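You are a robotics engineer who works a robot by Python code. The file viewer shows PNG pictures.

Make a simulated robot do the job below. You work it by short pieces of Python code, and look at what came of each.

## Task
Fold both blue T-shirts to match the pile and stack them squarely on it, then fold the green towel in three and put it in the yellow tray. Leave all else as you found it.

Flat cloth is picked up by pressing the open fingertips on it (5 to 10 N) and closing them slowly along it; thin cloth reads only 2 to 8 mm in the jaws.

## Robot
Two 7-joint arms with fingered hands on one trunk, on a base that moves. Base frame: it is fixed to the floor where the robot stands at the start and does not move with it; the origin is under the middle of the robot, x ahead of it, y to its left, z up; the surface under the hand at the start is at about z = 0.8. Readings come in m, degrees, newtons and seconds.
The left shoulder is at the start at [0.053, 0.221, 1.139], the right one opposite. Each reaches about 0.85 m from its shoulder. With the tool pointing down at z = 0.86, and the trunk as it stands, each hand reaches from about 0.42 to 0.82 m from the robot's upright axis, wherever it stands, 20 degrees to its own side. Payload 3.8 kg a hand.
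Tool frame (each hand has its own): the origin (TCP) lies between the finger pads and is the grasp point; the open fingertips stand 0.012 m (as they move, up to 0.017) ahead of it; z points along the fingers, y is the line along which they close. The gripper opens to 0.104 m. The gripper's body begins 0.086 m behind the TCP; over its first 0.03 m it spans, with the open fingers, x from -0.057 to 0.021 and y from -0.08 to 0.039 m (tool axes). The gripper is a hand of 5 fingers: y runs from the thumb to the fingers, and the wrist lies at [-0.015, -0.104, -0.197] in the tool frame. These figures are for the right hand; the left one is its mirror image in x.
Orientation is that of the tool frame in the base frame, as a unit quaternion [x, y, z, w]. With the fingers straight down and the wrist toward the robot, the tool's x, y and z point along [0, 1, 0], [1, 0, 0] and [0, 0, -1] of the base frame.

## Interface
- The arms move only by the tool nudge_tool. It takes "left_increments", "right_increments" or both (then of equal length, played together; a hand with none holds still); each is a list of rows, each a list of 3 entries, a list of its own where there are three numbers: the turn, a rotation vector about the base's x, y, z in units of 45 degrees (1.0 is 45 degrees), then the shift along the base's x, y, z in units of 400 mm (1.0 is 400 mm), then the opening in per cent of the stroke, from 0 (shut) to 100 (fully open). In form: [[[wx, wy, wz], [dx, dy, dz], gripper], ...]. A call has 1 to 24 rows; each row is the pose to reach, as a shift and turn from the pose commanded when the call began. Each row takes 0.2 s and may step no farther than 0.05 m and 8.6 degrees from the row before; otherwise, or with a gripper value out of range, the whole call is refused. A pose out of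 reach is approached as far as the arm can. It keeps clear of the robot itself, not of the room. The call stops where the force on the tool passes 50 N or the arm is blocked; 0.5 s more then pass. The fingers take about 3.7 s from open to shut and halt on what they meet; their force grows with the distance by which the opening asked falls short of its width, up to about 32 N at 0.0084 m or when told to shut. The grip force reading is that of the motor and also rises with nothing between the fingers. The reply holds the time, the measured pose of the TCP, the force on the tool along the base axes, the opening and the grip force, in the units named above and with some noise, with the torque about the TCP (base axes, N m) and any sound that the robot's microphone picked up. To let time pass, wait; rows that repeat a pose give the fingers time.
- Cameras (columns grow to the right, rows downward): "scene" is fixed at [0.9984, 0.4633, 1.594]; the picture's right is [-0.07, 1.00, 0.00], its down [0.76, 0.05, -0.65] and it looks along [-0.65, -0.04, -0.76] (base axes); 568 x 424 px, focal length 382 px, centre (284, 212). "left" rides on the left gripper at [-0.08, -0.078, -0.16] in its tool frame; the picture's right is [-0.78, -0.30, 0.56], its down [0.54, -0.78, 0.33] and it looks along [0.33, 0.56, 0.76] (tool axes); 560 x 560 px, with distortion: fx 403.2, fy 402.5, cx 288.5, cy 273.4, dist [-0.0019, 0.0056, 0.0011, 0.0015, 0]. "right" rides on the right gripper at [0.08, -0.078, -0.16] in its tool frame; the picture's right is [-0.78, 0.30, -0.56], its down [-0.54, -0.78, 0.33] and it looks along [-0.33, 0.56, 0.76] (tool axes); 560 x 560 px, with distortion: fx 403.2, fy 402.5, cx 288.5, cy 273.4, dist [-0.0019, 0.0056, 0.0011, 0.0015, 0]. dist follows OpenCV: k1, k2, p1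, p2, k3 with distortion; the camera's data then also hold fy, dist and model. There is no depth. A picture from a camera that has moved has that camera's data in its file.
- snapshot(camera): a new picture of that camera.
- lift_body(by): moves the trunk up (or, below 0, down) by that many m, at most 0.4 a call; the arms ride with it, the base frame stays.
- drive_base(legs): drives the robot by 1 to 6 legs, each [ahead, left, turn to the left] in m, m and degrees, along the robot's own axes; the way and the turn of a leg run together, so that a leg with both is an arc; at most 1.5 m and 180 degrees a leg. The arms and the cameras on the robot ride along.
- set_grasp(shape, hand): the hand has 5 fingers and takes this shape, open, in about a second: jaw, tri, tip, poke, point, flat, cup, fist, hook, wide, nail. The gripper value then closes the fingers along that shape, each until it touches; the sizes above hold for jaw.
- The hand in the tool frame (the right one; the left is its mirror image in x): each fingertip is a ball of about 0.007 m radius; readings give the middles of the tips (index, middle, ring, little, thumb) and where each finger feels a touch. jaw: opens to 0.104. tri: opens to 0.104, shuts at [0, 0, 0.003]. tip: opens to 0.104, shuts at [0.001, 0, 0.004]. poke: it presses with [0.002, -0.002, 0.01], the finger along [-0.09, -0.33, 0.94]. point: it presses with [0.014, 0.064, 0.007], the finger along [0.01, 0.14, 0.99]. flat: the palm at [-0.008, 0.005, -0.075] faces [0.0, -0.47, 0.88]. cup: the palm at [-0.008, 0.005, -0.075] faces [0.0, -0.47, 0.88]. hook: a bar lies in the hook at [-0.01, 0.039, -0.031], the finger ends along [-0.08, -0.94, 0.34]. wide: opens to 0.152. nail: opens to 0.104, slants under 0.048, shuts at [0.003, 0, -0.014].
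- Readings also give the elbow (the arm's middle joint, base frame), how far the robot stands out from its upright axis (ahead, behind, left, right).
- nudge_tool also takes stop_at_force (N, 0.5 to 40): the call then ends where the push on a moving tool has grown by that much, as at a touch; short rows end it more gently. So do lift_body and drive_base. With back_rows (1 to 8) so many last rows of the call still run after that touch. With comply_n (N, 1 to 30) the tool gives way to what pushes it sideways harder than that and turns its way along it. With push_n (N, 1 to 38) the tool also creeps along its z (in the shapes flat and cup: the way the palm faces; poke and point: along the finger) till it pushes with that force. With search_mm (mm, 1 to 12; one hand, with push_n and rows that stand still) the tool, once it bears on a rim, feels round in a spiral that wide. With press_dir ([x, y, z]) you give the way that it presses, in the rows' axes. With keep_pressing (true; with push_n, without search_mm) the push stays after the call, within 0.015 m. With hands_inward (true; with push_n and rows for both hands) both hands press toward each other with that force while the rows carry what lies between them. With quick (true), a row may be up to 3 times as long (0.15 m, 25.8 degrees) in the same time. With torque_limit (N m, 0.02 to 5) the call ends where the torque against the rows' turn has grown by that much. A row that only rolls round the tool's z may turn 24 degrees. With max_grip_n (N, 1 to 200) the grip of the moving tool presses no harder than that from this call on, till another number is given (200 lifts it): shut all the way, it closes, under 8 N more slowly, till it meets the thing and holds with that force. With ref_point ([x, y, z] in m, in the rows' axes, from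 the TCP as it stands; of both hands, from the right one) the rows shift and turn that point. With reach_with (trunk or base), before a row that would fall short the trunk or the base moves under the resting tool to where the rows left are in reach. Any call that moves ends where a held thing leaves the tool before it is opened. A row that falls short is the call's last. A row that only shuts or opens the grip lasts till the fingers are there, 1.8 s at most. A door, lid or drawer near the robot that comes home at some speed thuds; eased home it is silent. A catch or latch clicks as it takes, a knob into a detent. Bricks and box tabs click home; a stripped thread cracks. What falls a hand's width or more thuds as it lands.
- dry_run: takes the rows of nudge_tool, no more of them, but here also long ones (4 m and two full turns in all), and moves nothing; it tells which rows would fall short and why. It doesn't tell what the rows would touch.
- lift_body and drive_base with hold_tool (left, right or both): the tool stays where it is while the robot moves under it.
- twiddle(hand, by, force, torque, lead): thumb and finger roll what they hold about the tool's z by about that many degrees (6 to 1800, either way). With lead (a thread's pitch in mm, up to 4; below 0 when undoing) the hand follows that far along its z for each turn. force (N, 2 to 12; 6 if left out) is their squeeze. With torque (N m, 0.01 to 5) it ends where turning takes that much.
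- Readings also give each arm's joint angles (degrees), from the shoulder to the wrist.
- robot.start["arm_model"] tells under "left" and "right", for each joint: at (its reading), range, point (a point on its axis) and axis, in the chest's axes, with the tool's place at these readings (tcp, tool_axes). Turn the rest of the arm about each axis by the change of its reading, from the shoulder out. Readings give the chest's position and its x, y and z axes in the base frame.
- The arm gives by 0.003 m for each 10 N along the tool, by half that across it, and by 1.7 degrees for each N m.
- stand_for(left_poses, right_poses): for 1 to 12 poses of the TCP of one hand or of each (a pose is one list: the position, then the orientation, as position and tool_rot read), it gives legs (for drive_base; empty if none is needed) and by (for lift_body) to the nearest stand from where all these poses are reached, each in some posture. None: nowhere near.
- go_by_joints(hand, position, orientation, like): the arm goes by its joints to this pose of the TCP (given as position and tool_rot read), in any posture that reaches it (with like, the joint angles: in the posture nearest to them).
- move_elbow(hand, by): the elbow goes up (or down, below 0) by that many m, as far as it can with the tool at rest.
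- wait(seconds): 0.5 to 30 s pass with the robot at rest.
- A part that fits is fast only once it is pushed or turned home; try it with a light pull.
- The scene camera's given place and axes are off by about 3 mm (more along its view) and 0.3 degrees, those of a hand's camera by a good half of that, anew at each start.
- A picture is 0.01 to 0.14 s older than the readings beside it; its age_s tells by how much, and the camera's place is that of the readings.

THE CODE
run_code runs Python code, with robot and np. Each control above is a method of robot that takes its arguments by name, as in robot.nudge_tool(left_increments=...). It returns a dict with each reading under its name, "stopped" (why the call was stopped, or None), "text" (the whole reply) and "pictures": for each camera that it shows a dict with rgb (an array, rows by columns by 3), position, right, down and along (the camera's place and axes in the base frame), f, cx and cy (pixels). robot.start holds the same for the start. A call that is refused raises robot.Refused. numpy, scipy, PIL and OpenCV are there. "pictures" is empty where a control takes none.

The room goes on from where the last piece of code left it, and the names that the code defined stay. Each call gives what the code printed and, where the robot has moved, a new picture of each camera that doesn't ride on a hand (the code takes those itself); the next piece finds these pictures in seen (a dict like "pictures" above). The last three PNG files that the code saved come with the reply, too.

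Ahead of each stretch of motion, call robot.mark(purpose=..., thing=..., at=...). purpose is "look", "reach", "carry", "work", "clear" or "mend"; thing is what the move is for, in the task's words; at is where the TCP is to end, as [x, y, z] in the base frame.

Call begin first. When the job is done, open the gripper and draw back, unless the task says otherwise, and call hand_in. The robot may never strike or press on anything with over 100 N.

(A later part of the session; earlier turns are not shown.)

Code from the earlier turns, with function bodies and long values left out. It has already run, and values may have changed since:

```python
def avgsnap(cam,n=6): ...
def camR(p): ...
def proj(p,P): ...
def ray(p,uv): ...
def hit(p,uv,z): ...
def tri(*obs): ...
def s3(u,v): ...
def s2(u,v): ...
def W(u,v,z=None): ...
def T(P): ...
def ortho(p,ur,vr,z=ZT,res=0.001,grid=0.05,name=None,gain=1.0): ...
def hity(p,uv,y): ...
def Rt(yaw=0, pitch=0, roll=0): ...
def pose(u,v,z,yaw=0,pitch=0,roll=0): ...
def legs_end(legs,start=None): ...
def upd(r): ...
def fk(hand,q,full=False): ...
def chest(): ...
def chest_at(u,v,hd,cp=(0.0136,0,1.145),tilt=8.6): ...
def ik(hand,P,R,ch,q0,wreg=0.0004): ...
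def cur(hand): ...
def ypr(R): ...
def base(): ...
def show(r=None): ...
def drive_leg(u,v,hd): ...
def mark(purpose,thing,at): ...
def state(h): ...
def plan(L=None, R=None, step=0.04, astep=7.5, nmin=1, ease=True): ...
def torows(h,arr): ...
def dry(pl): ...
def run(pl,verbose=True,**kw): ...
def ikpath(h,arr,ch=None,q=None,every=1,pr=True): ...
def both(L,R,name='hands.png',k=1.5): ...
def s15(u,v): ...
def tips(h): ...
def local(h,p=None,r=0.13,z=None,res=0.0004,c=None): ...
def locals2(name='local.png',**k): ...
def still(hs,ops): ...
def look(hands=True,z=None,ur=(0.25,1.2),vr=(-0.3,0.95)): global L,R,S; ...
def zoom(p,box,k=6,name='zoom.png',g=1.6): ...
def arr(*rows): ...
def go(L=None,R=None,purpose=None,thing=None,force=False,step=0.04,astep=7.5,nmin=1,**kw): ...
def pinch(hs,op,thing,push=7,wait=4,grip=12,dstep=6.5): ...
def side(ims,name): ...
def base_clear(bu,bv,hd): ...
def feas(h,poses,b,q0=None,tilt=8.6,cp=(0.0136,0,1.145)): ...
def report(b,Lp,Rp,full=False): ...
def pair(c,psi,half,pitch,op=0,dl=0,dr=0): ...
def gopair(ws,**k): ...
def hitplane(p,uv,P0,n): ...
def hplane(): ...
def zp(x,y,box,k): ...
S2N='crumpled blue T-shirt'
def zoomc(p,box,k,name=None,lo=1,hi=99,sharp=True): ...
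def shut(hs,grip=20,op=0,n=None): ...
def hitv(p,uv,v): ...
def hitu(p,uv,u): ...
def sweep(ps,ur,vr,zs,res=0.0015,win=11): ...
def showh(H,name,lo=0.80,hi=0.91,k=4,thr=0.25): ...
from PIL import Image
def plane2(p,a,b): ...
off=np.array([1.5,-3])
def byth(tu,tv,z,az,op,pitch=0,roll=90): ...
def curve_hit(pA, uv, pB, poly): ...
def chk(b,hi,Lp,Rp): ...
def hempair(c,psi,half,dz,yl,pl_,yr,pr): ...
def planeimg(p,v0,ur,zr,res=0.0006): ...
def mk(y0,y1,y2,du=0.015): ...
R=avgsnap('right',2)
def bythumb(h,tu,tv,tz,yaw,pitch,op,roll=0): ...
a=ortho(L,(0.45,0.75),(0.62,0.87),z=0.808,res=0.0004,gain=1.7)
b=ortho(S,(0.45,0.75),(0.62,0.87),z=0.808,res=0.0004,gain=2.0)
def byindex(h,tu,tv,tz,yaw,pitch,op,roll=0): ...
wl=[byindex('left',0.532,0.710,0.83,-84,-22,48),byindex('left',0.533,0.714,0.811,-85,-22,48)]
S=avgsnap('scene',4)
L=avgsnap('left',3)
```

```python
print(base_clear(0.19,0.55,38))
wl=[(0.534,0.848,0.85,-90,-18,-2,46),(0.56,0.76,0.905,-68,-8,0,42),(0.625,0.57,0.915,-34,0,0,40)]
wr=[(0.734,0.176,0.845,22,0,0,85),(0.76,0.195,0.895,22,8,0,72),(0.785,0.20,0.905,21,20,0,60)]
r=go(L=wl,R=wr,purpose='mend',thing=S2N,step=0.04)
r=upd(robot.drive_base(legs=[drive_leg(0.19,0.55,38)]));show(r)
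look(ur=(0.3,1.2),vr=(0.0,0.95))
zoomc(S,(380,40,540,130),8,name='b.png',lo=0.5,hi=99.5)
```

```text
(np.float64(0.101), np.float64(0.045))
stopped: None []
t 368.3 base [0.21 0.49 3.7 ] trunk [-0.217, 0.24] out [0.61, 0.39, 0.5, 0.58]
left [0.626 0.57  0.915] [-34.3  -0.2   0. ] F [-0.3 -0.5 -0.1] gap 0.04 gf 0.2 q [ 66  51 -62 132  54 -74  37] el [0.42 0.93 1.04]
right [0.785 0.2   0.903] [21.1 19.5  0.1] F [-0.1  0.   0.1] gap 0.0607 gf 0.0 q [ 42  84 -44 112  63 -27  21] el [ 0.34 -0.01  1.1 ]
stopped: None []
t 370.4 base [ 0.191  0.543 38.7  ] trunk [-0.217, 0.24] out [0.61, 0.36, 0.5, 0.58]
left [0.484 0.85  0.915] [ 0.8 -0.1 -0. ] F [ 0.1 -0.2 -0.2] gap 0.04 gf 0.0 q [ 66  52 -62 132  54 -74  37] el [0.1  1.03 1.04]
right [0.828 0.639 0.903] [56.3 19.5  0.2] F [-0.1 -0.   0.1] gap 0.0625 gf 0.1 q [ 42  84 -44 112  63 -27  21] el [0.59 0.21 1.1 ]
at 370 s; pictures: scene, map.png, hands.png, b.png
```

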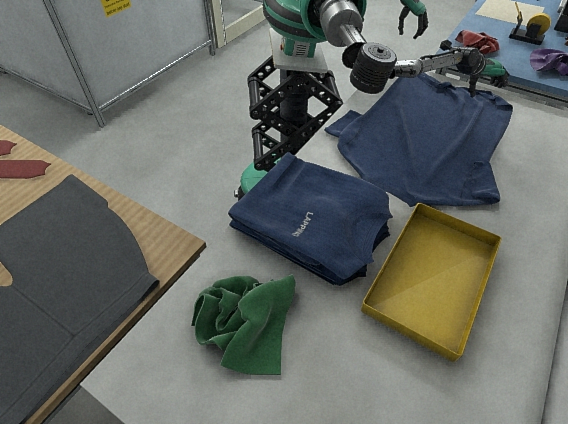

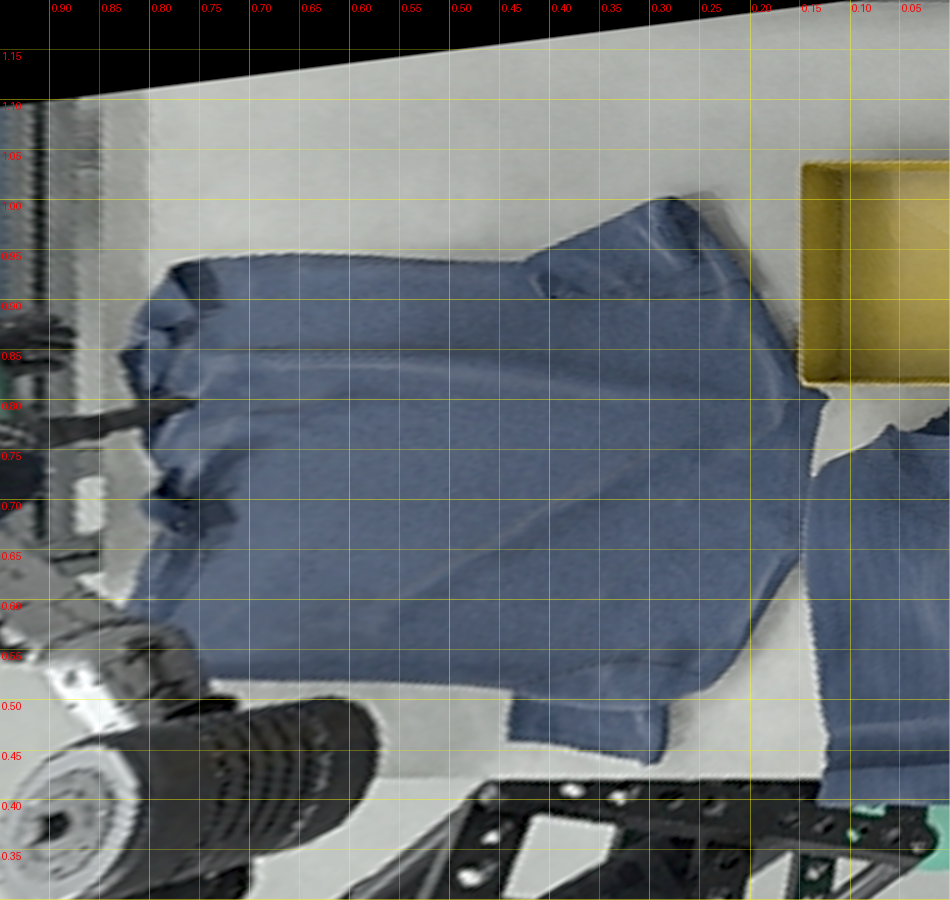

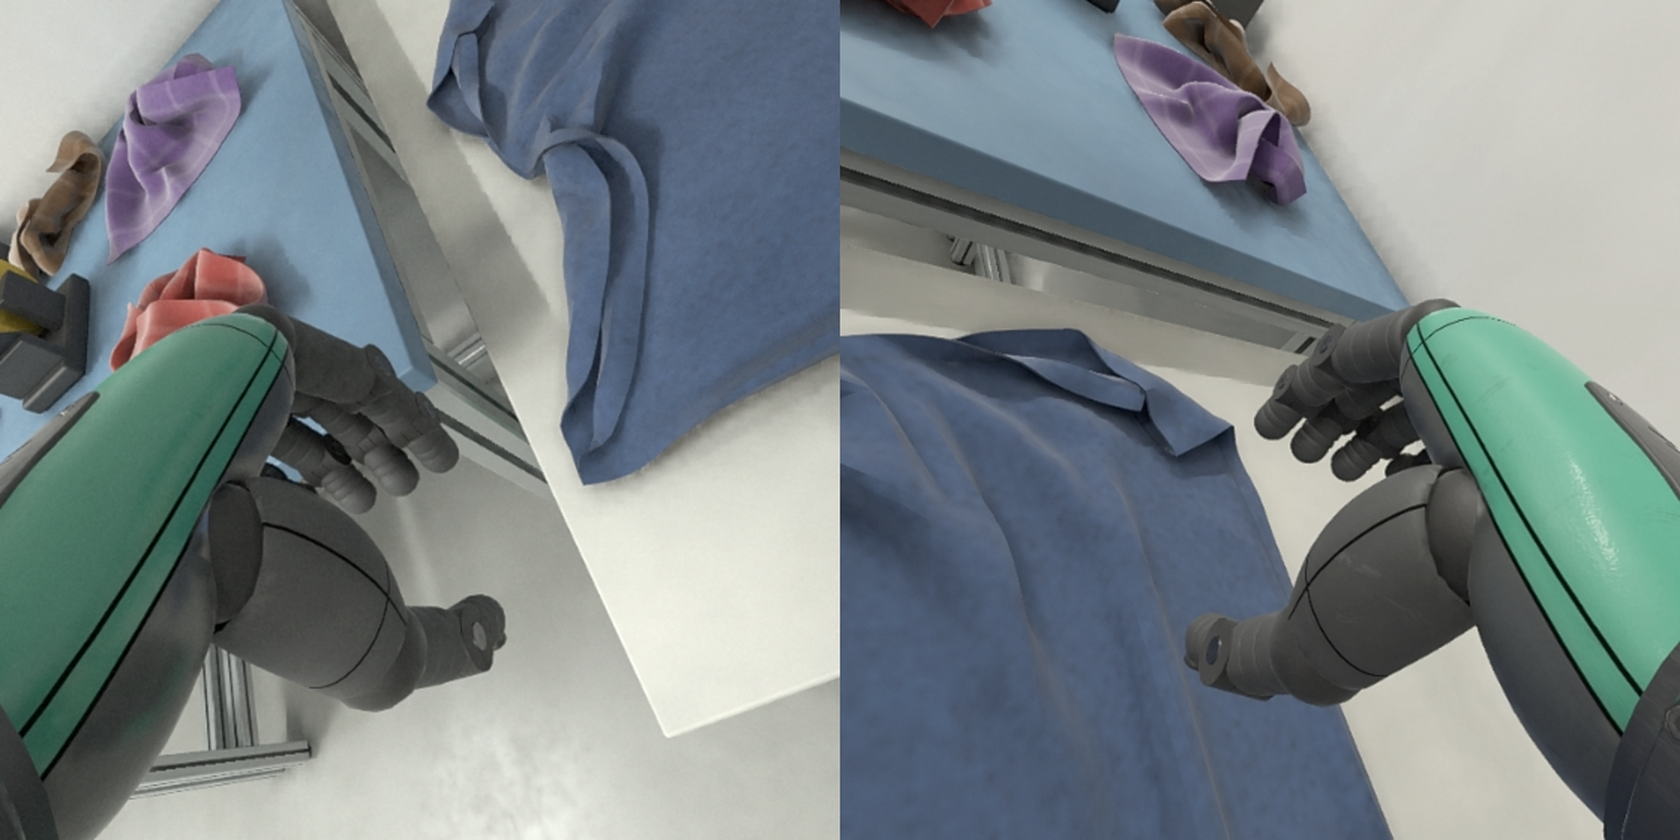

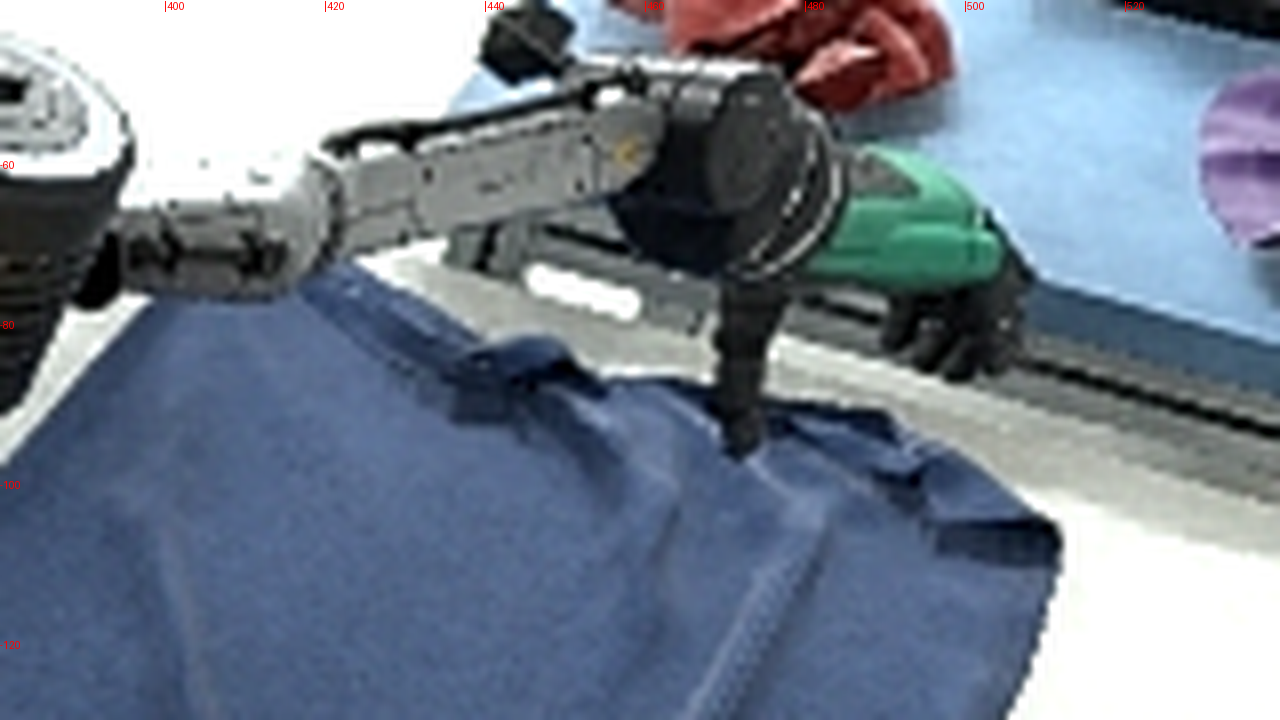

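```python
a=ortho(L,(0.45,0.8),(0.65,0.9),z=0.805,res=0.0004,gain=1.7);b=ortho(R,(0.7,1.05),(0.62,0.87),z=0.812,res=0.0004,gain=1.7);side([a,b],'a.png')
zoom(R,(140,200,300,330),k=7,name='b.png',g=1.8)
for s,rr in [((496.5,105),(223,304.5)),((511,104),(261.5,284.5))]:
    X,e=tri((S,np.array(s)),(R,rr));print(T(X).round(3),np.round(e,4))
    X,e=tri((S,np.array(s)-off),(R,rr));print(T(X).round(3),np.round(e,4))
```

```text
[0.886 0.726 0.813] [0.0034 0.0034]
[0.888 0.728 0.805] [0.0012 0.0012]
[0.927 0.744 0.822] [0.0034 0.0034]
[0.929 0.745 0.815] [0.0014 0.0014]
at 370 s; pictures: a.png, b.png
```

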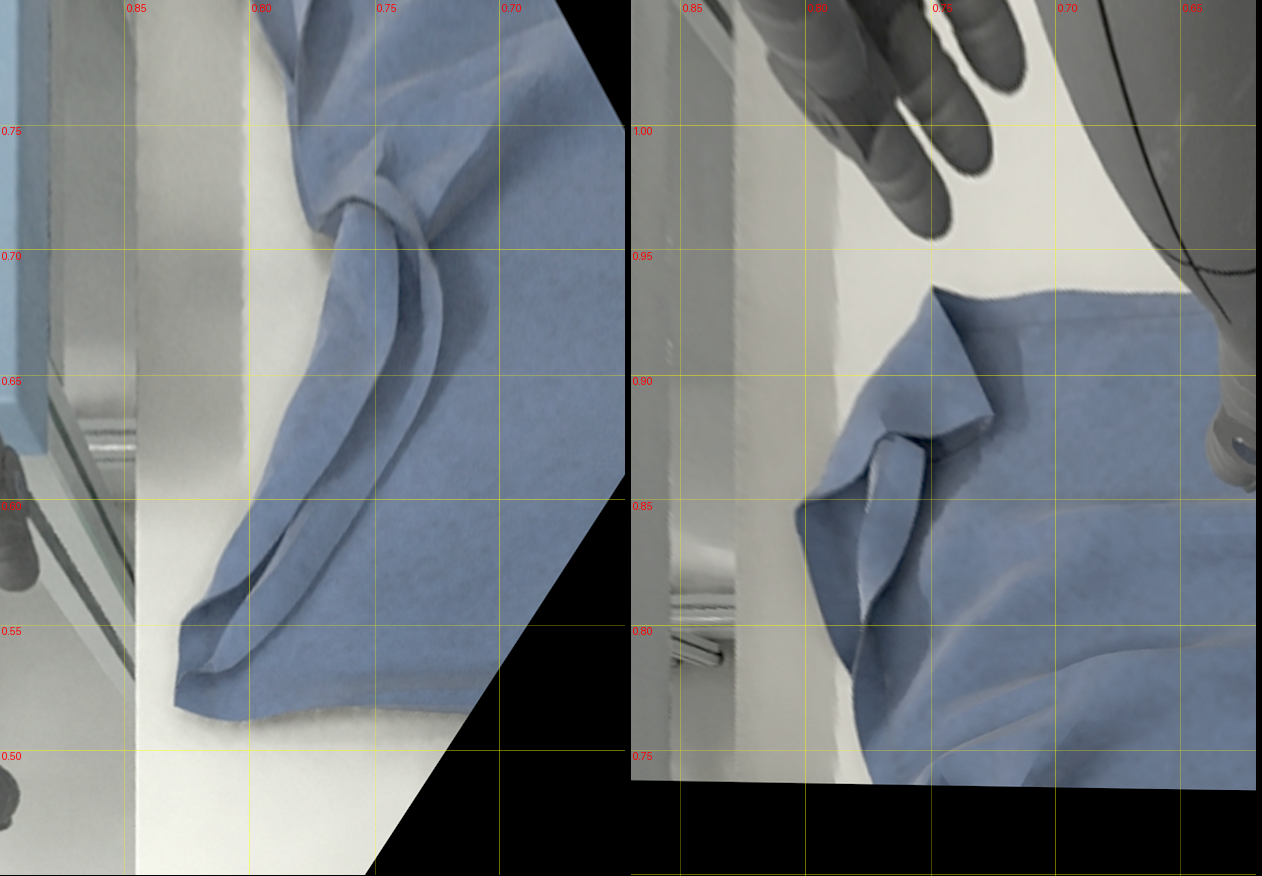

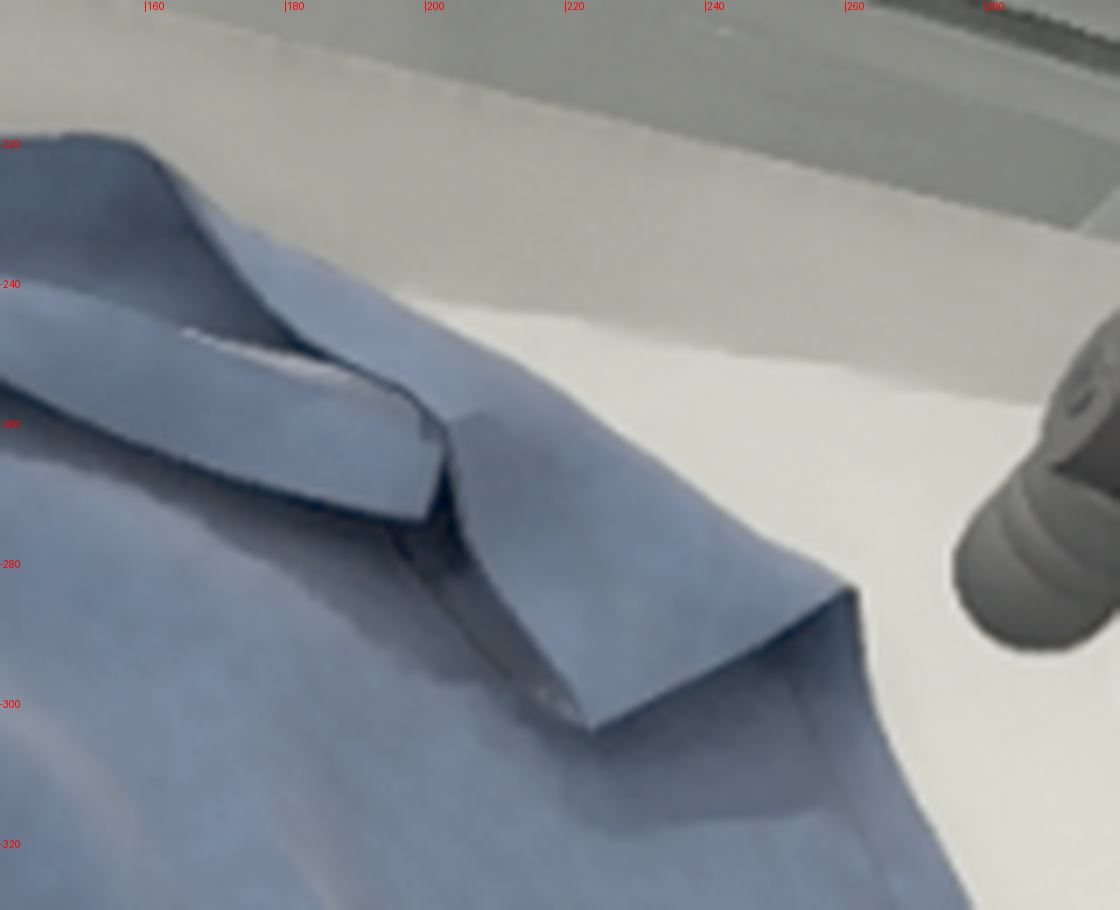

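```python
wl=[(0.512,0.818,0.86,0,0,0,40),(0.521,0.807,0.828,0,0,0,40),(0.521,0.807,0.813,0,0,0,40)]
wr=[bythumb('right',0.845,0.66,0.85,58,27,60),bythumb('right',0.873,0.695,0.822,60,30,60),bythumb('right',0.881,0.706,0.811,60,30,60)]
r=go(L=wl,R=wr,purpose='mend',thing=S2N,step=0.025)
print(tips('left').round(3),tips('right').round(3))
r=pinch(['left'],40,S2N,push=7,wait=4,grip=20)
r=go(R=[bythumb('right',0.900,0.738,0.8105,60,30,60)],purpose='mend',thing=S2N,step=0.008)
L=avgsnap('left',2);R=avgsnap('right',2)
a=zoom(L,(180,200,440,460),k=3,name='/tmp/l.png',g=1.8);b=zoom(R,(120,220,380,480),k=3,name='/tmp/r.png',g=1.8);side([a,b],'z.png')
```

```text
stopped: None []
t 372.4 base [ 0.191  0.544 38.6  ] trunk [-0.217, 0.24] out [0.72, 0.36, 0.45, 0.53]
left [0.52  0.807 0.813] [ 0.2 -0.   0. ] F [0.1 0.  0.4] gap 0.04 gf 0.0 q [ 58  40 -73 123  35 -68  41] el [0.14 1.   0.99]
right [0.896 0.734 0.833] [59.8 29.9 -0.2] F [-0.2 -0.   0.2] gap 0.0625 gf 0.1 q [ 51  58 -55  83  74 -13  -6] el [0.62 0.31 1.02]
[[0.548 0.801 0.807]
 [0.548 0.818 0.81 ]
 [0.549 0.835 0.813]
 [0.551 0.849 0.825]
 [0.491 0.808 0.809]] [[0.909 0.767 0.849]
 [0.924 0.759 0.849]
 [0.937 0.75  0.853]
 [0.948 0.739 0.864]
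 [0.88  0.706 0.812]]
stopped: None [('left_mean force', [0.28, 0.07, 6.15]), ('right_mean force', [-0.01, -0.2, 0.18])]
t 376.1 base [ 0.191  0.544 38.6  ] trunk [-0.217, 0.24] out [0.72, 0.36, 0.45, 0.53]
left [0.521 0.807 0.81 ] [ 0.1  0.4 -0.1] F [-1.2 -0.8  7.6] gap 0.0095 gf 19.9 q [ 57  40 -73 122  35 -67  40] el [0.14 1.   0.98]
right [0.896 0.734 0.834] [59.8 30.  -0.2] F [-0.3 -0.1  0.3] gap 0.0625 gf 0.0 q [ 51  58 -55  83  74 -13  -6] el [0.62 0.31 1.02]
stopped: None []
t 378.5 base [ 0.191  0.544 38.6  ] trunk [-0.217, 0.24] out [0.76, 0.36, 0.45, 0.5]
left [0.521 0.807 0.81 ] [ 0.1  0.4 -0.1] F [-1.  -0.8  7.6] gap 0.0095 gf 19.9 q [ 57  40 -73 122  35 -67  40] el [0.14 1.   0.98]
right [0.917 0.767 0.832] [60.3 30.1 -0.1] F [-0.2  0.1  0.2] gap 0.0625 gf 0.0 q [ 56  50 -56  73  83 -15 -19] el [0.63 0.35 1.01]
at 379 s; pictures: scene, l.png, r.png, z.png
```

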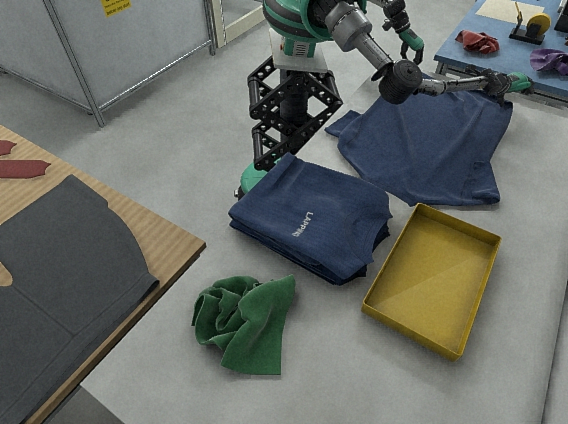

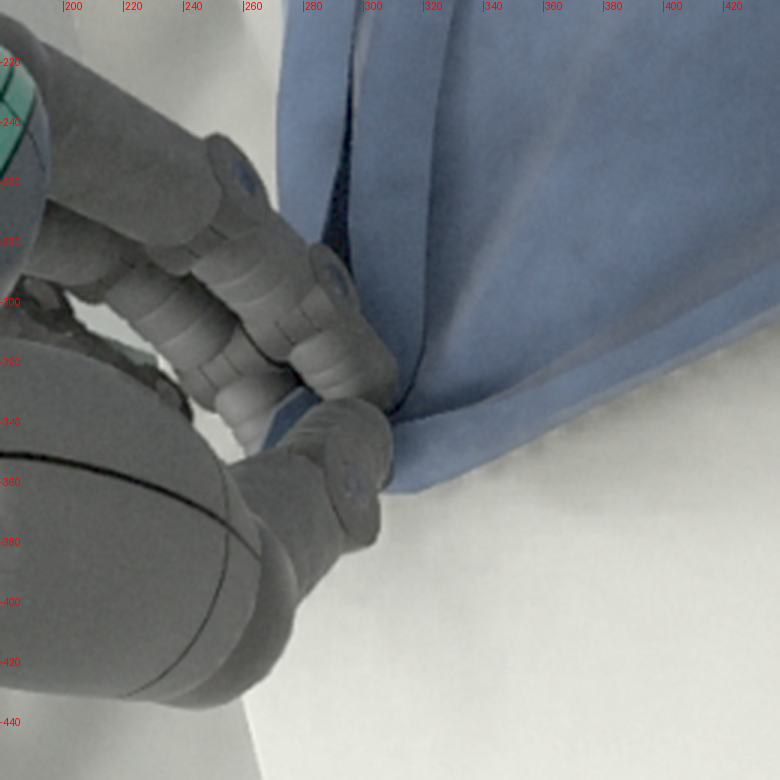

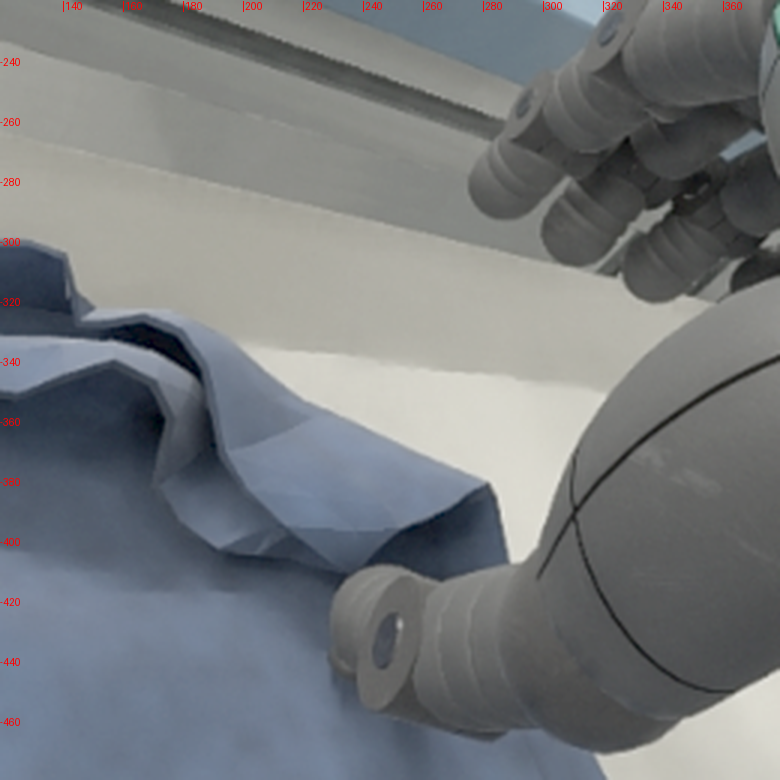

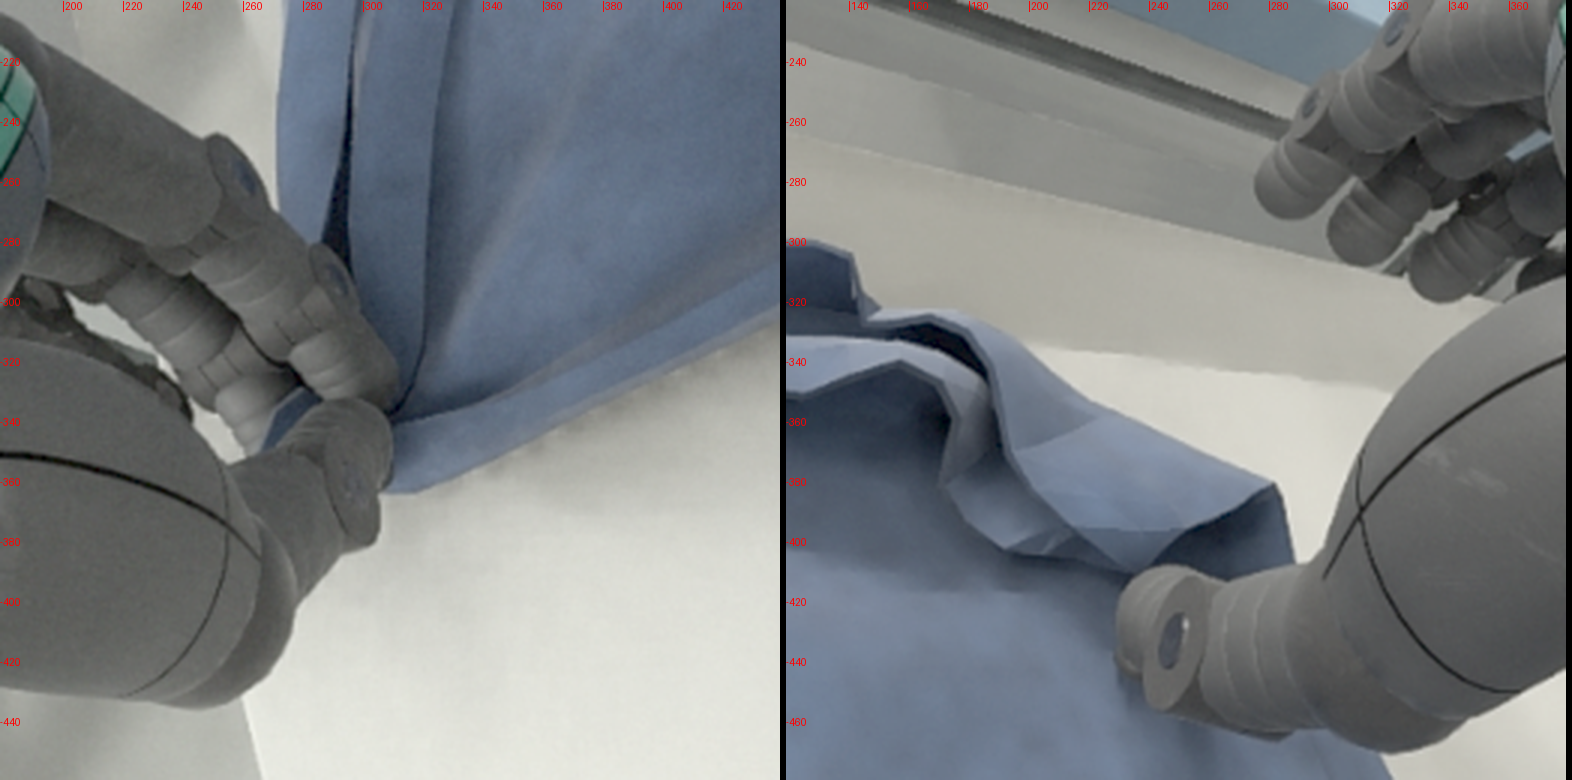

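```python
ops=[54,47,40,33,26,19,12,6,0,0]
rows=np.array([bythumb('right',0.9015+0.0005*i,0.741+0.001*i,0.8095,60,30-min(8,1.5*i),o) for i,o in enumerate(ops)])
mark('mend',S2N,rows[-1][:3])
r=run({'right':rows},max_grip_n=22)
R=avgsnap('right',2)
b=zoom(R,(120,220,380,480),k=4,name='r.png',g=1.8);print(tips('right').round(3))
```

```text
stopped: None []
t 381.0 base [ 0.191  0.544 38.6  ] trunk [-0.217, 0.24] out [0.73, 0.36, 0.45, 0.5]
left [0.521 0.807 0.81 ] [ 0.1  0.4 -0.1] F [-0.7 -0.5  7.6] gap 0.0095 gf 19.8 q [ 57  40 -73 122  35 -67  40] el [0.14 1.   0.98]
right [0.909 0.755 0.816] [59.6 21.9  0.4] F [-0.1  0.2  0.3] gap 0.0 gf 0.0 q [ 59  50 -58  73  76 -23 -10] el [0.63 0.35 1.02]
[[0.907 0.763 0.813]
 [0.921 0.754 0.813]
 [0.934 0.745 0.817]
 [0.947 0.733 0.828]
 [0.905 0.748 0.809]]
at 381 s; pictures: scene, r.png
```

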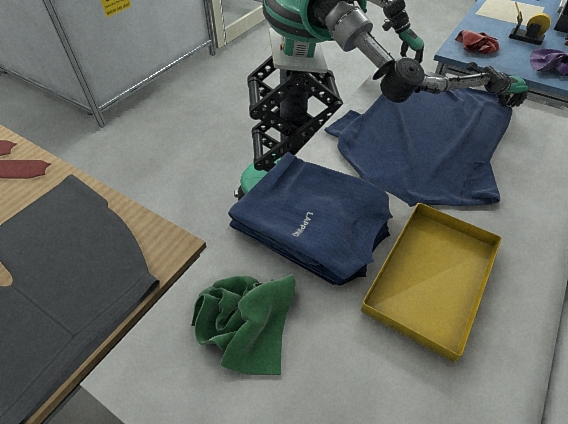

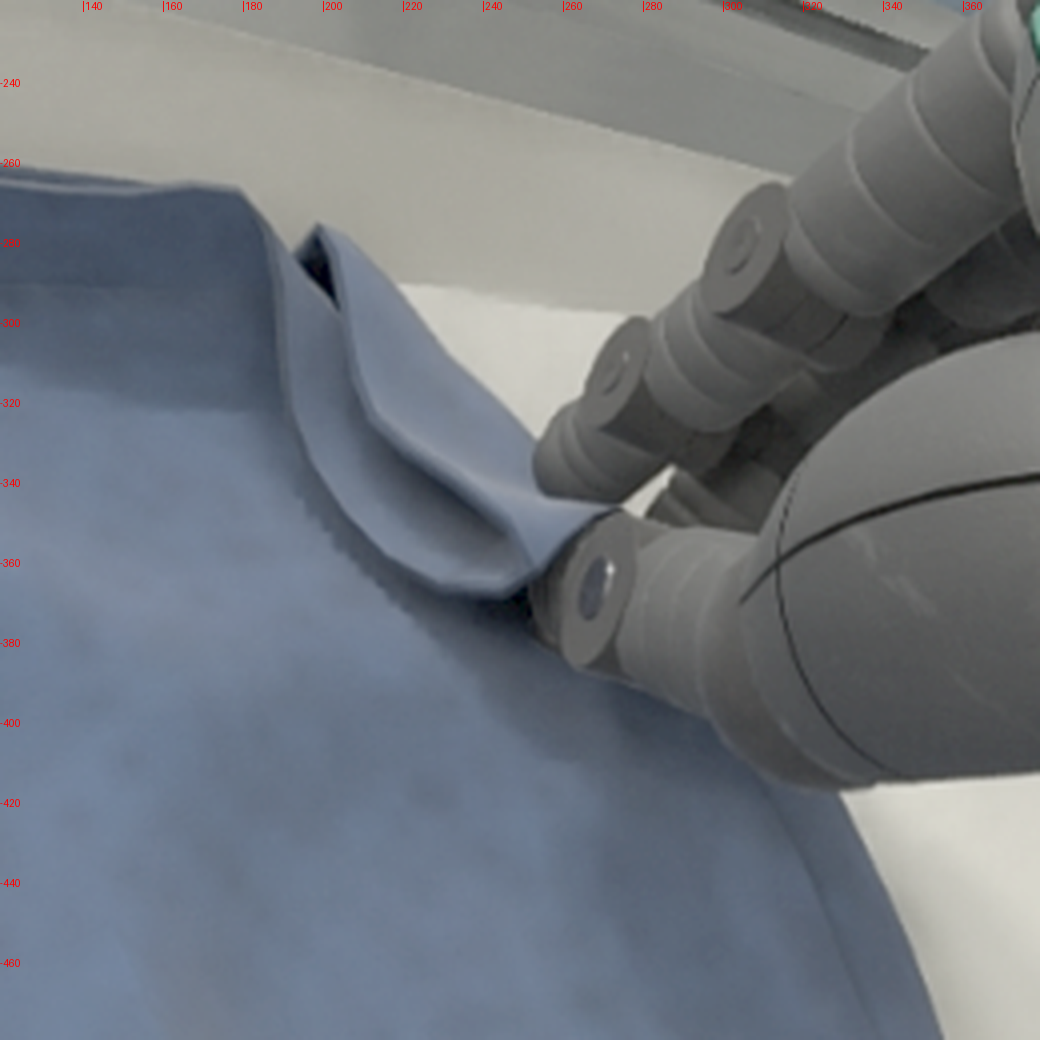

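```python
r=upd(robot.nudge_tool(**still(['right'],[0,0]),max_grip_n=22));show(r)
R=avgsnap('right',2)
b=zoom(R,(160,260,340,440),k=6,name='r.png',g=1.8);print(tips('right').round(3))
print(r['text'][:1500])
```

```text
stopped: None [('left_mean force', [0.16, -1.14, 7.58]), ('right_mean force', [-0.04, 0.04, 0.48])]
t 382.2 base [ 0.191  0.544 38.6  ] trunk [-0.217, 0.24] out [0.73, 0.36, 0.45, 0.5]
left [0.521 0.807 0.81 ] [ 0.1  0.4 -0.1] F [-0.8 -0.8  7.7] gap 0.0095 gf 19.7 q [ 57  40 -73 122  35 -67  40] el [0.14 1.   0.98]
right [0.909 0.755 0.816] [59.7 21.9  0.3] F [0.1 0.  0.5] gap 0.0 gf 22.1 q [ 59  50 -58  73  76 -23 -10] el [0.63 0.35 1.02]
[[0.907 0.762 0.814]
 [0.919 0.752 0.812]
 [0.933 0.741 0.815]
 [0.943 0.732 0.828]
 [0.906 0.749 0.809]]
clock: 382.2
left_position: [-0.4542, 0.8462, 0.81]
left_tool_rot: [0.249, 0.969, 0.003, 0.002]
left_ft_force: [0.3, -1.1, 7.7]
left_mean force: [0.16, -1.14, 7.58]
left_wrist_torque: [0.07, -0.05, -0.01]
left_finger_gap: 0.0095
left_grasp_force: 19.7
left_shape: jaw
left_fingertips: [[-0.0055, 0.0137, 0.0043], [0.0119, 0.0096, 0.003], [0.0276, 0.0073, 0.0002], [0.0407, 0.0099, -0.0121], [-0.0004, 0.001, -0.0017]]
left_joint angles: [57.2, 40.1, -72.7, 122.3, 34.7, -67.0, 40.5]
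left_elbow: [-0.8071, 0.6041, 0.9849]
right_position: [-0.2216, 1.1605, 0.8163]
right_tool_rot: [-0.261, 0.946, 0.182, -0.053]
right_ft_force: [0.0, 0.1, 0.5]
right_mean force: [-0.04, 0.04, 0.48]
right_wrist_torque: [-0.04, -0.04, 0.01]
right_finger_gap: 0.0
right_grasp_force: 22.1
right_shape: jaw
right_fingertips: [[0.0052, 0.0036, 0.0038], [-0.0108, 0.0006, 0.0053], [-0.0275, -0.0001, 0.0016], [-0.0412, 0.0023, -0.012], [-0.0001, -0.0084, 0.0044]]
right_joint angles: [58.6, 50.4, -58.4, 73.0, 75.8, -23.4, -9.8]
right_elbow: [0.002, 0.722, 1.0178]
right joints allow a turn about the tool's z of: [0.0, 0.0]
trunk travel left (down, up): [-0.217, 0.24]
robot x, y, heading: [-0.3838, 0.4295, 99.7]
stands out: [0.73, 0.36, 0.45, 0.5]
chest position: [-0.387, 0.4457, 1.1438]
chest axes: [[-0.1667, 0.9745, -0.1501], [-0.9857, -0.1686, 0.0], [-0.0253, 0.148, 0.9887]]
at 382 s; pictures: scene, r.png
```

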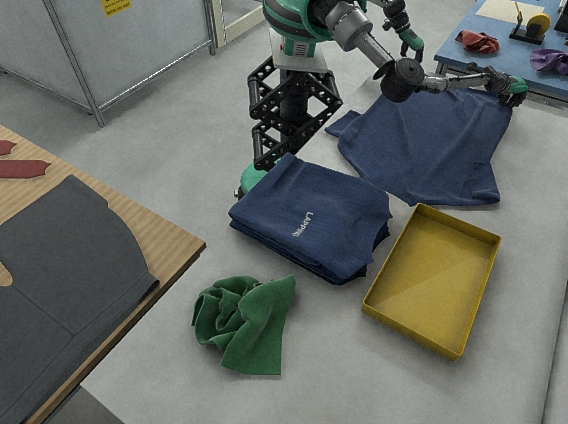

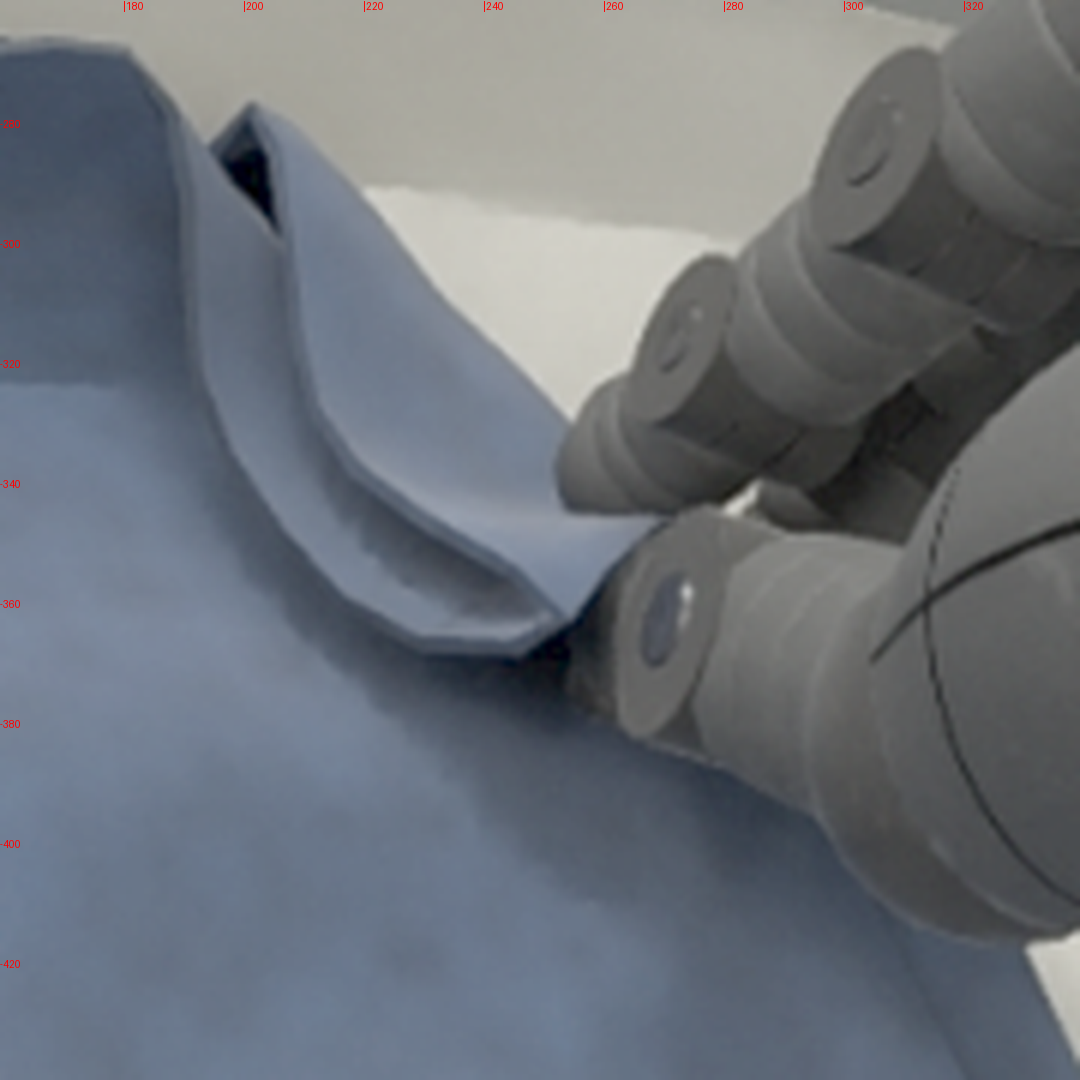

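```python
wl=[(0.521,0.80,0.84,0,3,0,0),(0.52,0.755,0.92,3,10,0,0),(0.517,0.695,1.0,6,16,0,0)]
wr=[(0.915,0.76,0.845,60,22,0,0),(0.945,0.745,0.92,62,20,0,0),(0.972,0.695,1.0,64,18,0,0)]
pl=plan(L=wl,R=wr,step=0.02);d=dry(pl);print(d,len(pl['left']))
ikpath('left',pl['left'][::4]);ikpath('right',pl['right'][::4]);
if 'every row' in str(d):
    mark('mend',S2N,wr[-1][:3]);r=run(pl)
    look(ur=(0.3,1.2),vr=(0.0,0.95))
    zoomc(S,(320,0,568,220),5,name='b.png',lo=0.5,hi=99.5)
```

```text
[('every row is in reach', '')] 13
left [ 0.52  0.81  0.82  0.03  1.2  -0.06] err 0.000 0.0 [ 58  40 -72 124  35 -67  41] [0.14 1.   0.99]
left [0.52 0.78 0.89 1.47 7.25 0.  ] err 0.000 0.0 [ 60  38 -69 133  32 -75  48] [0.15 1.   0.99]
left [ 0.52  0.73  0.95  4.12 12.35  0.  ] err 0.000 0.0 [ 65  30 -68 138  29 -87  56] [0.2  0.99 1.  ]
left [ 0.52  0.7   1.    6.   16.    0.  ] err 0.000 0.0 [ 70  19 -67 139  28 -99  62] [0.25 0.97 1.01]
right [ 0.91  0.76  0.83 59.77 21.96  0.18] err 0.000 0.0 [ 59  50 -58  73  75 -24  -9] [0.63 0.35 1.02]
right [ 0.93  0.75  0.89 61.09 21.02  0.  ] err 0.000 0.0 [ 66  51 -56  71  81 -34 -15] [0.64 0.35 1.04]
right [ 0.96  0.73  0.95 62.75 19.25  0.  ] err 0.000 0.0 [ 73  51 -53  66  87 -44 -22] [0.65 0.36 1.07]
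right [ 0.97  0.69  1.   64.   18.    0.  ] err 0.000 0.0 [ 78  53 -50  63  91 -53 -28] [0.66 0.35 1.09]
stopped: None []
t 386.0 base [ 0.191  0.544 38.6  ] trunk [-0.217, 0.24] out [0.74, 0.36, 0.37, 0.5]
left [0.516 0.696 0.996] [ 5.9 15.3  0.2] F [ 0.2 -0.2  0.1] gap 0.007 gf 20.0 q [ 69  19 -67 139  27 -99  61] el [0.25 0.96 1.01]
right [0.972 0.695 0.999] [63.9 18.   0.1] F [-0.3 -0.1 -0.3] gap 0.0 gf 22.3 q [ 79  53 -52  63  92 -53 -28] el [0.66 0.35 1.09]
at 386 s; pictures: scene, map.png, hands.png, b.png
```

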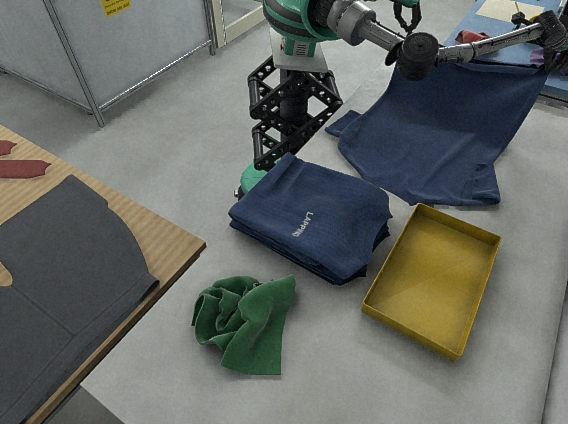

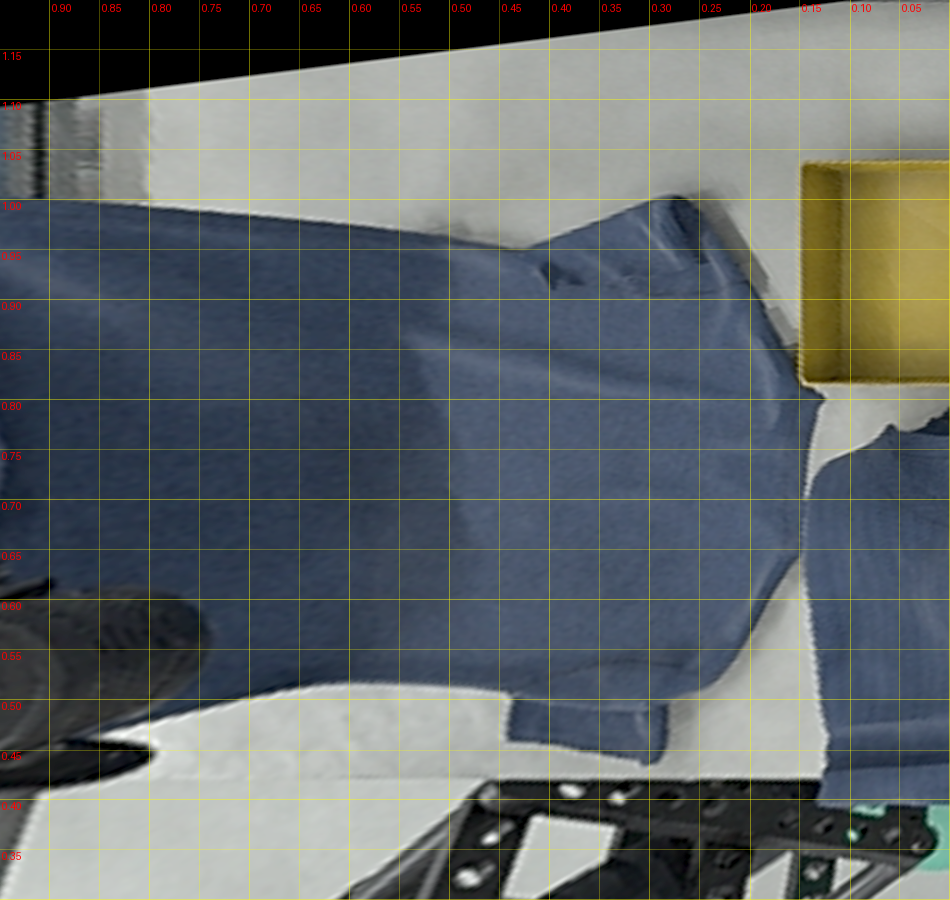

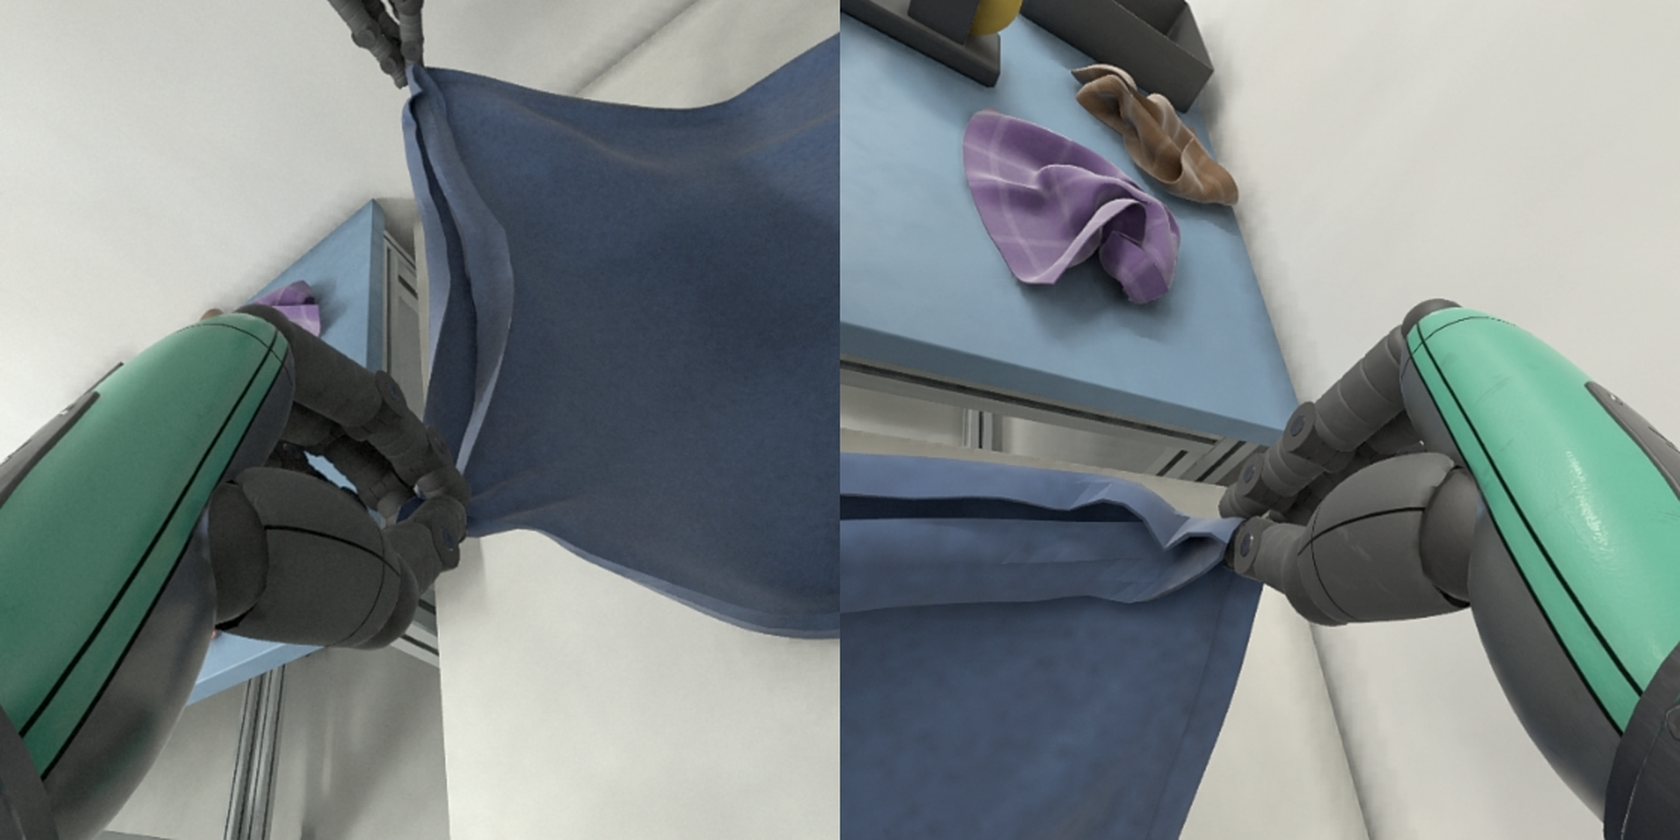

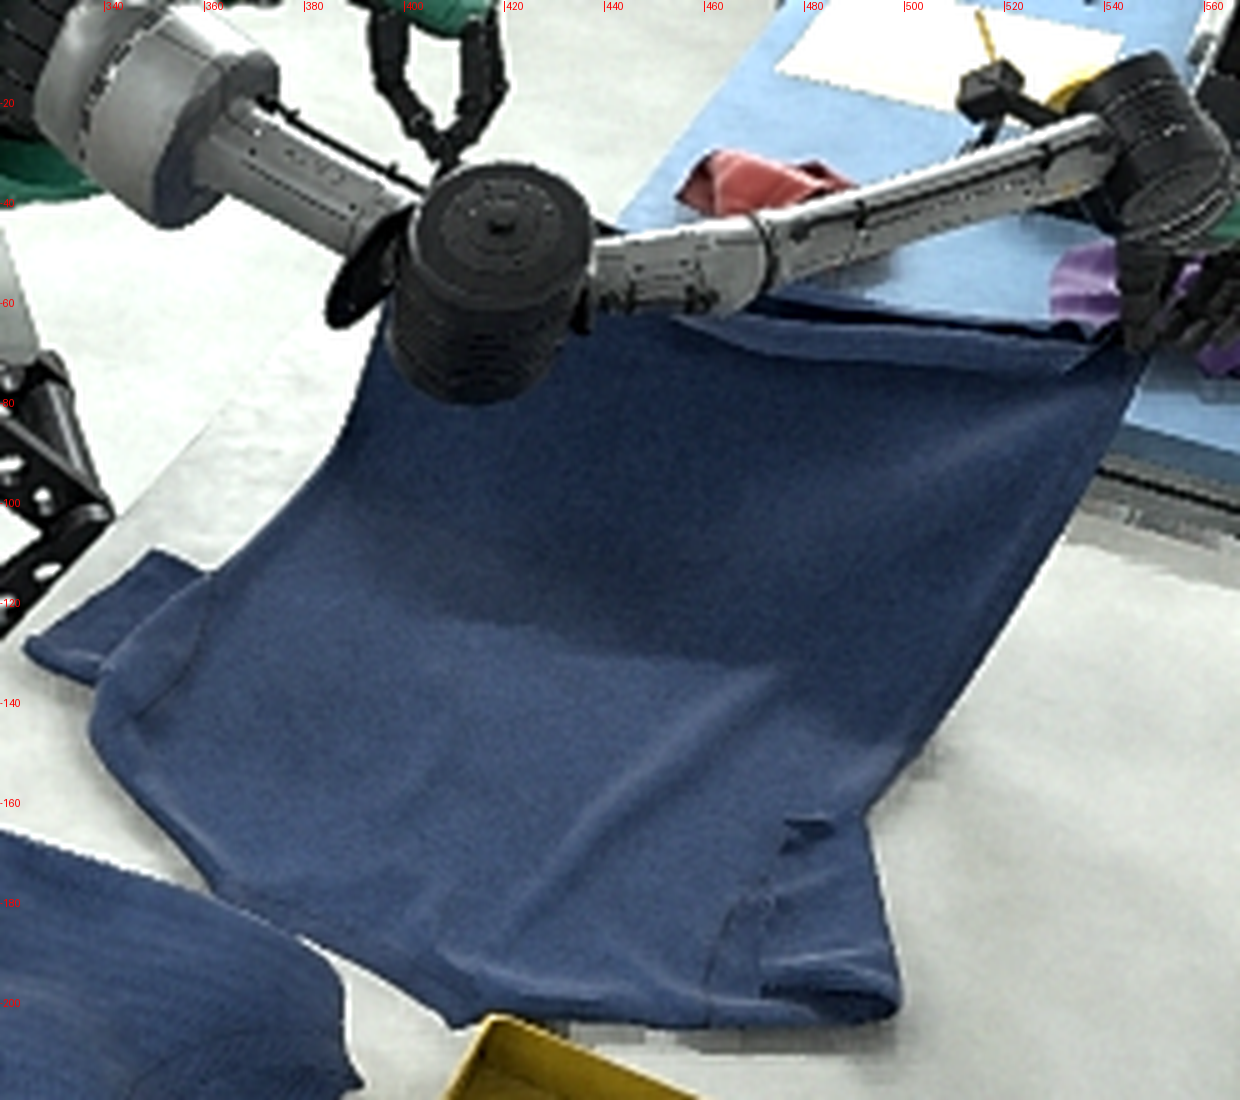

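```python
r=go(L=[(0.511,0.697,0.996,6,16,0,0)],R=[(0.987,0.697,1.0,64,16,0,0)],purpose='mend',thing=S2N,step=0.005)
S=avgsnap('scene',4);L=avgsnap('left',2);R=avgsnap('right',2);both(L,R)
zoomc(S,(320,0,568,220),5,name='b.png',lo=0.5,hi=99.5)
```

```text
stopped: None []
t 387.5 base [ 0.191  0.544 38.6  ] trunk [-0.217, 0.24] out [0.76, 0.36, 0.37, 0.51]
left [0.511 0.697 0.997] [ 5.9 16.2  0. ] F [ 0.6 -0.4  0. ] gap 0.007 gf 20.3 q [ 68  20 -67 141  26 -99  61] el [0.24 0.97 1.01]
right [0.987 0.697 1.   ] [64.1 16.2 -0.2] F [-0.8  0.  -0.4] gap 0.0 gf 22.3 q [ 82  49 -52  55  91 -56 -31] el [0.66 0.38 1.1 ]
at 388 s; pictures: scene, hands.png, b.png
```

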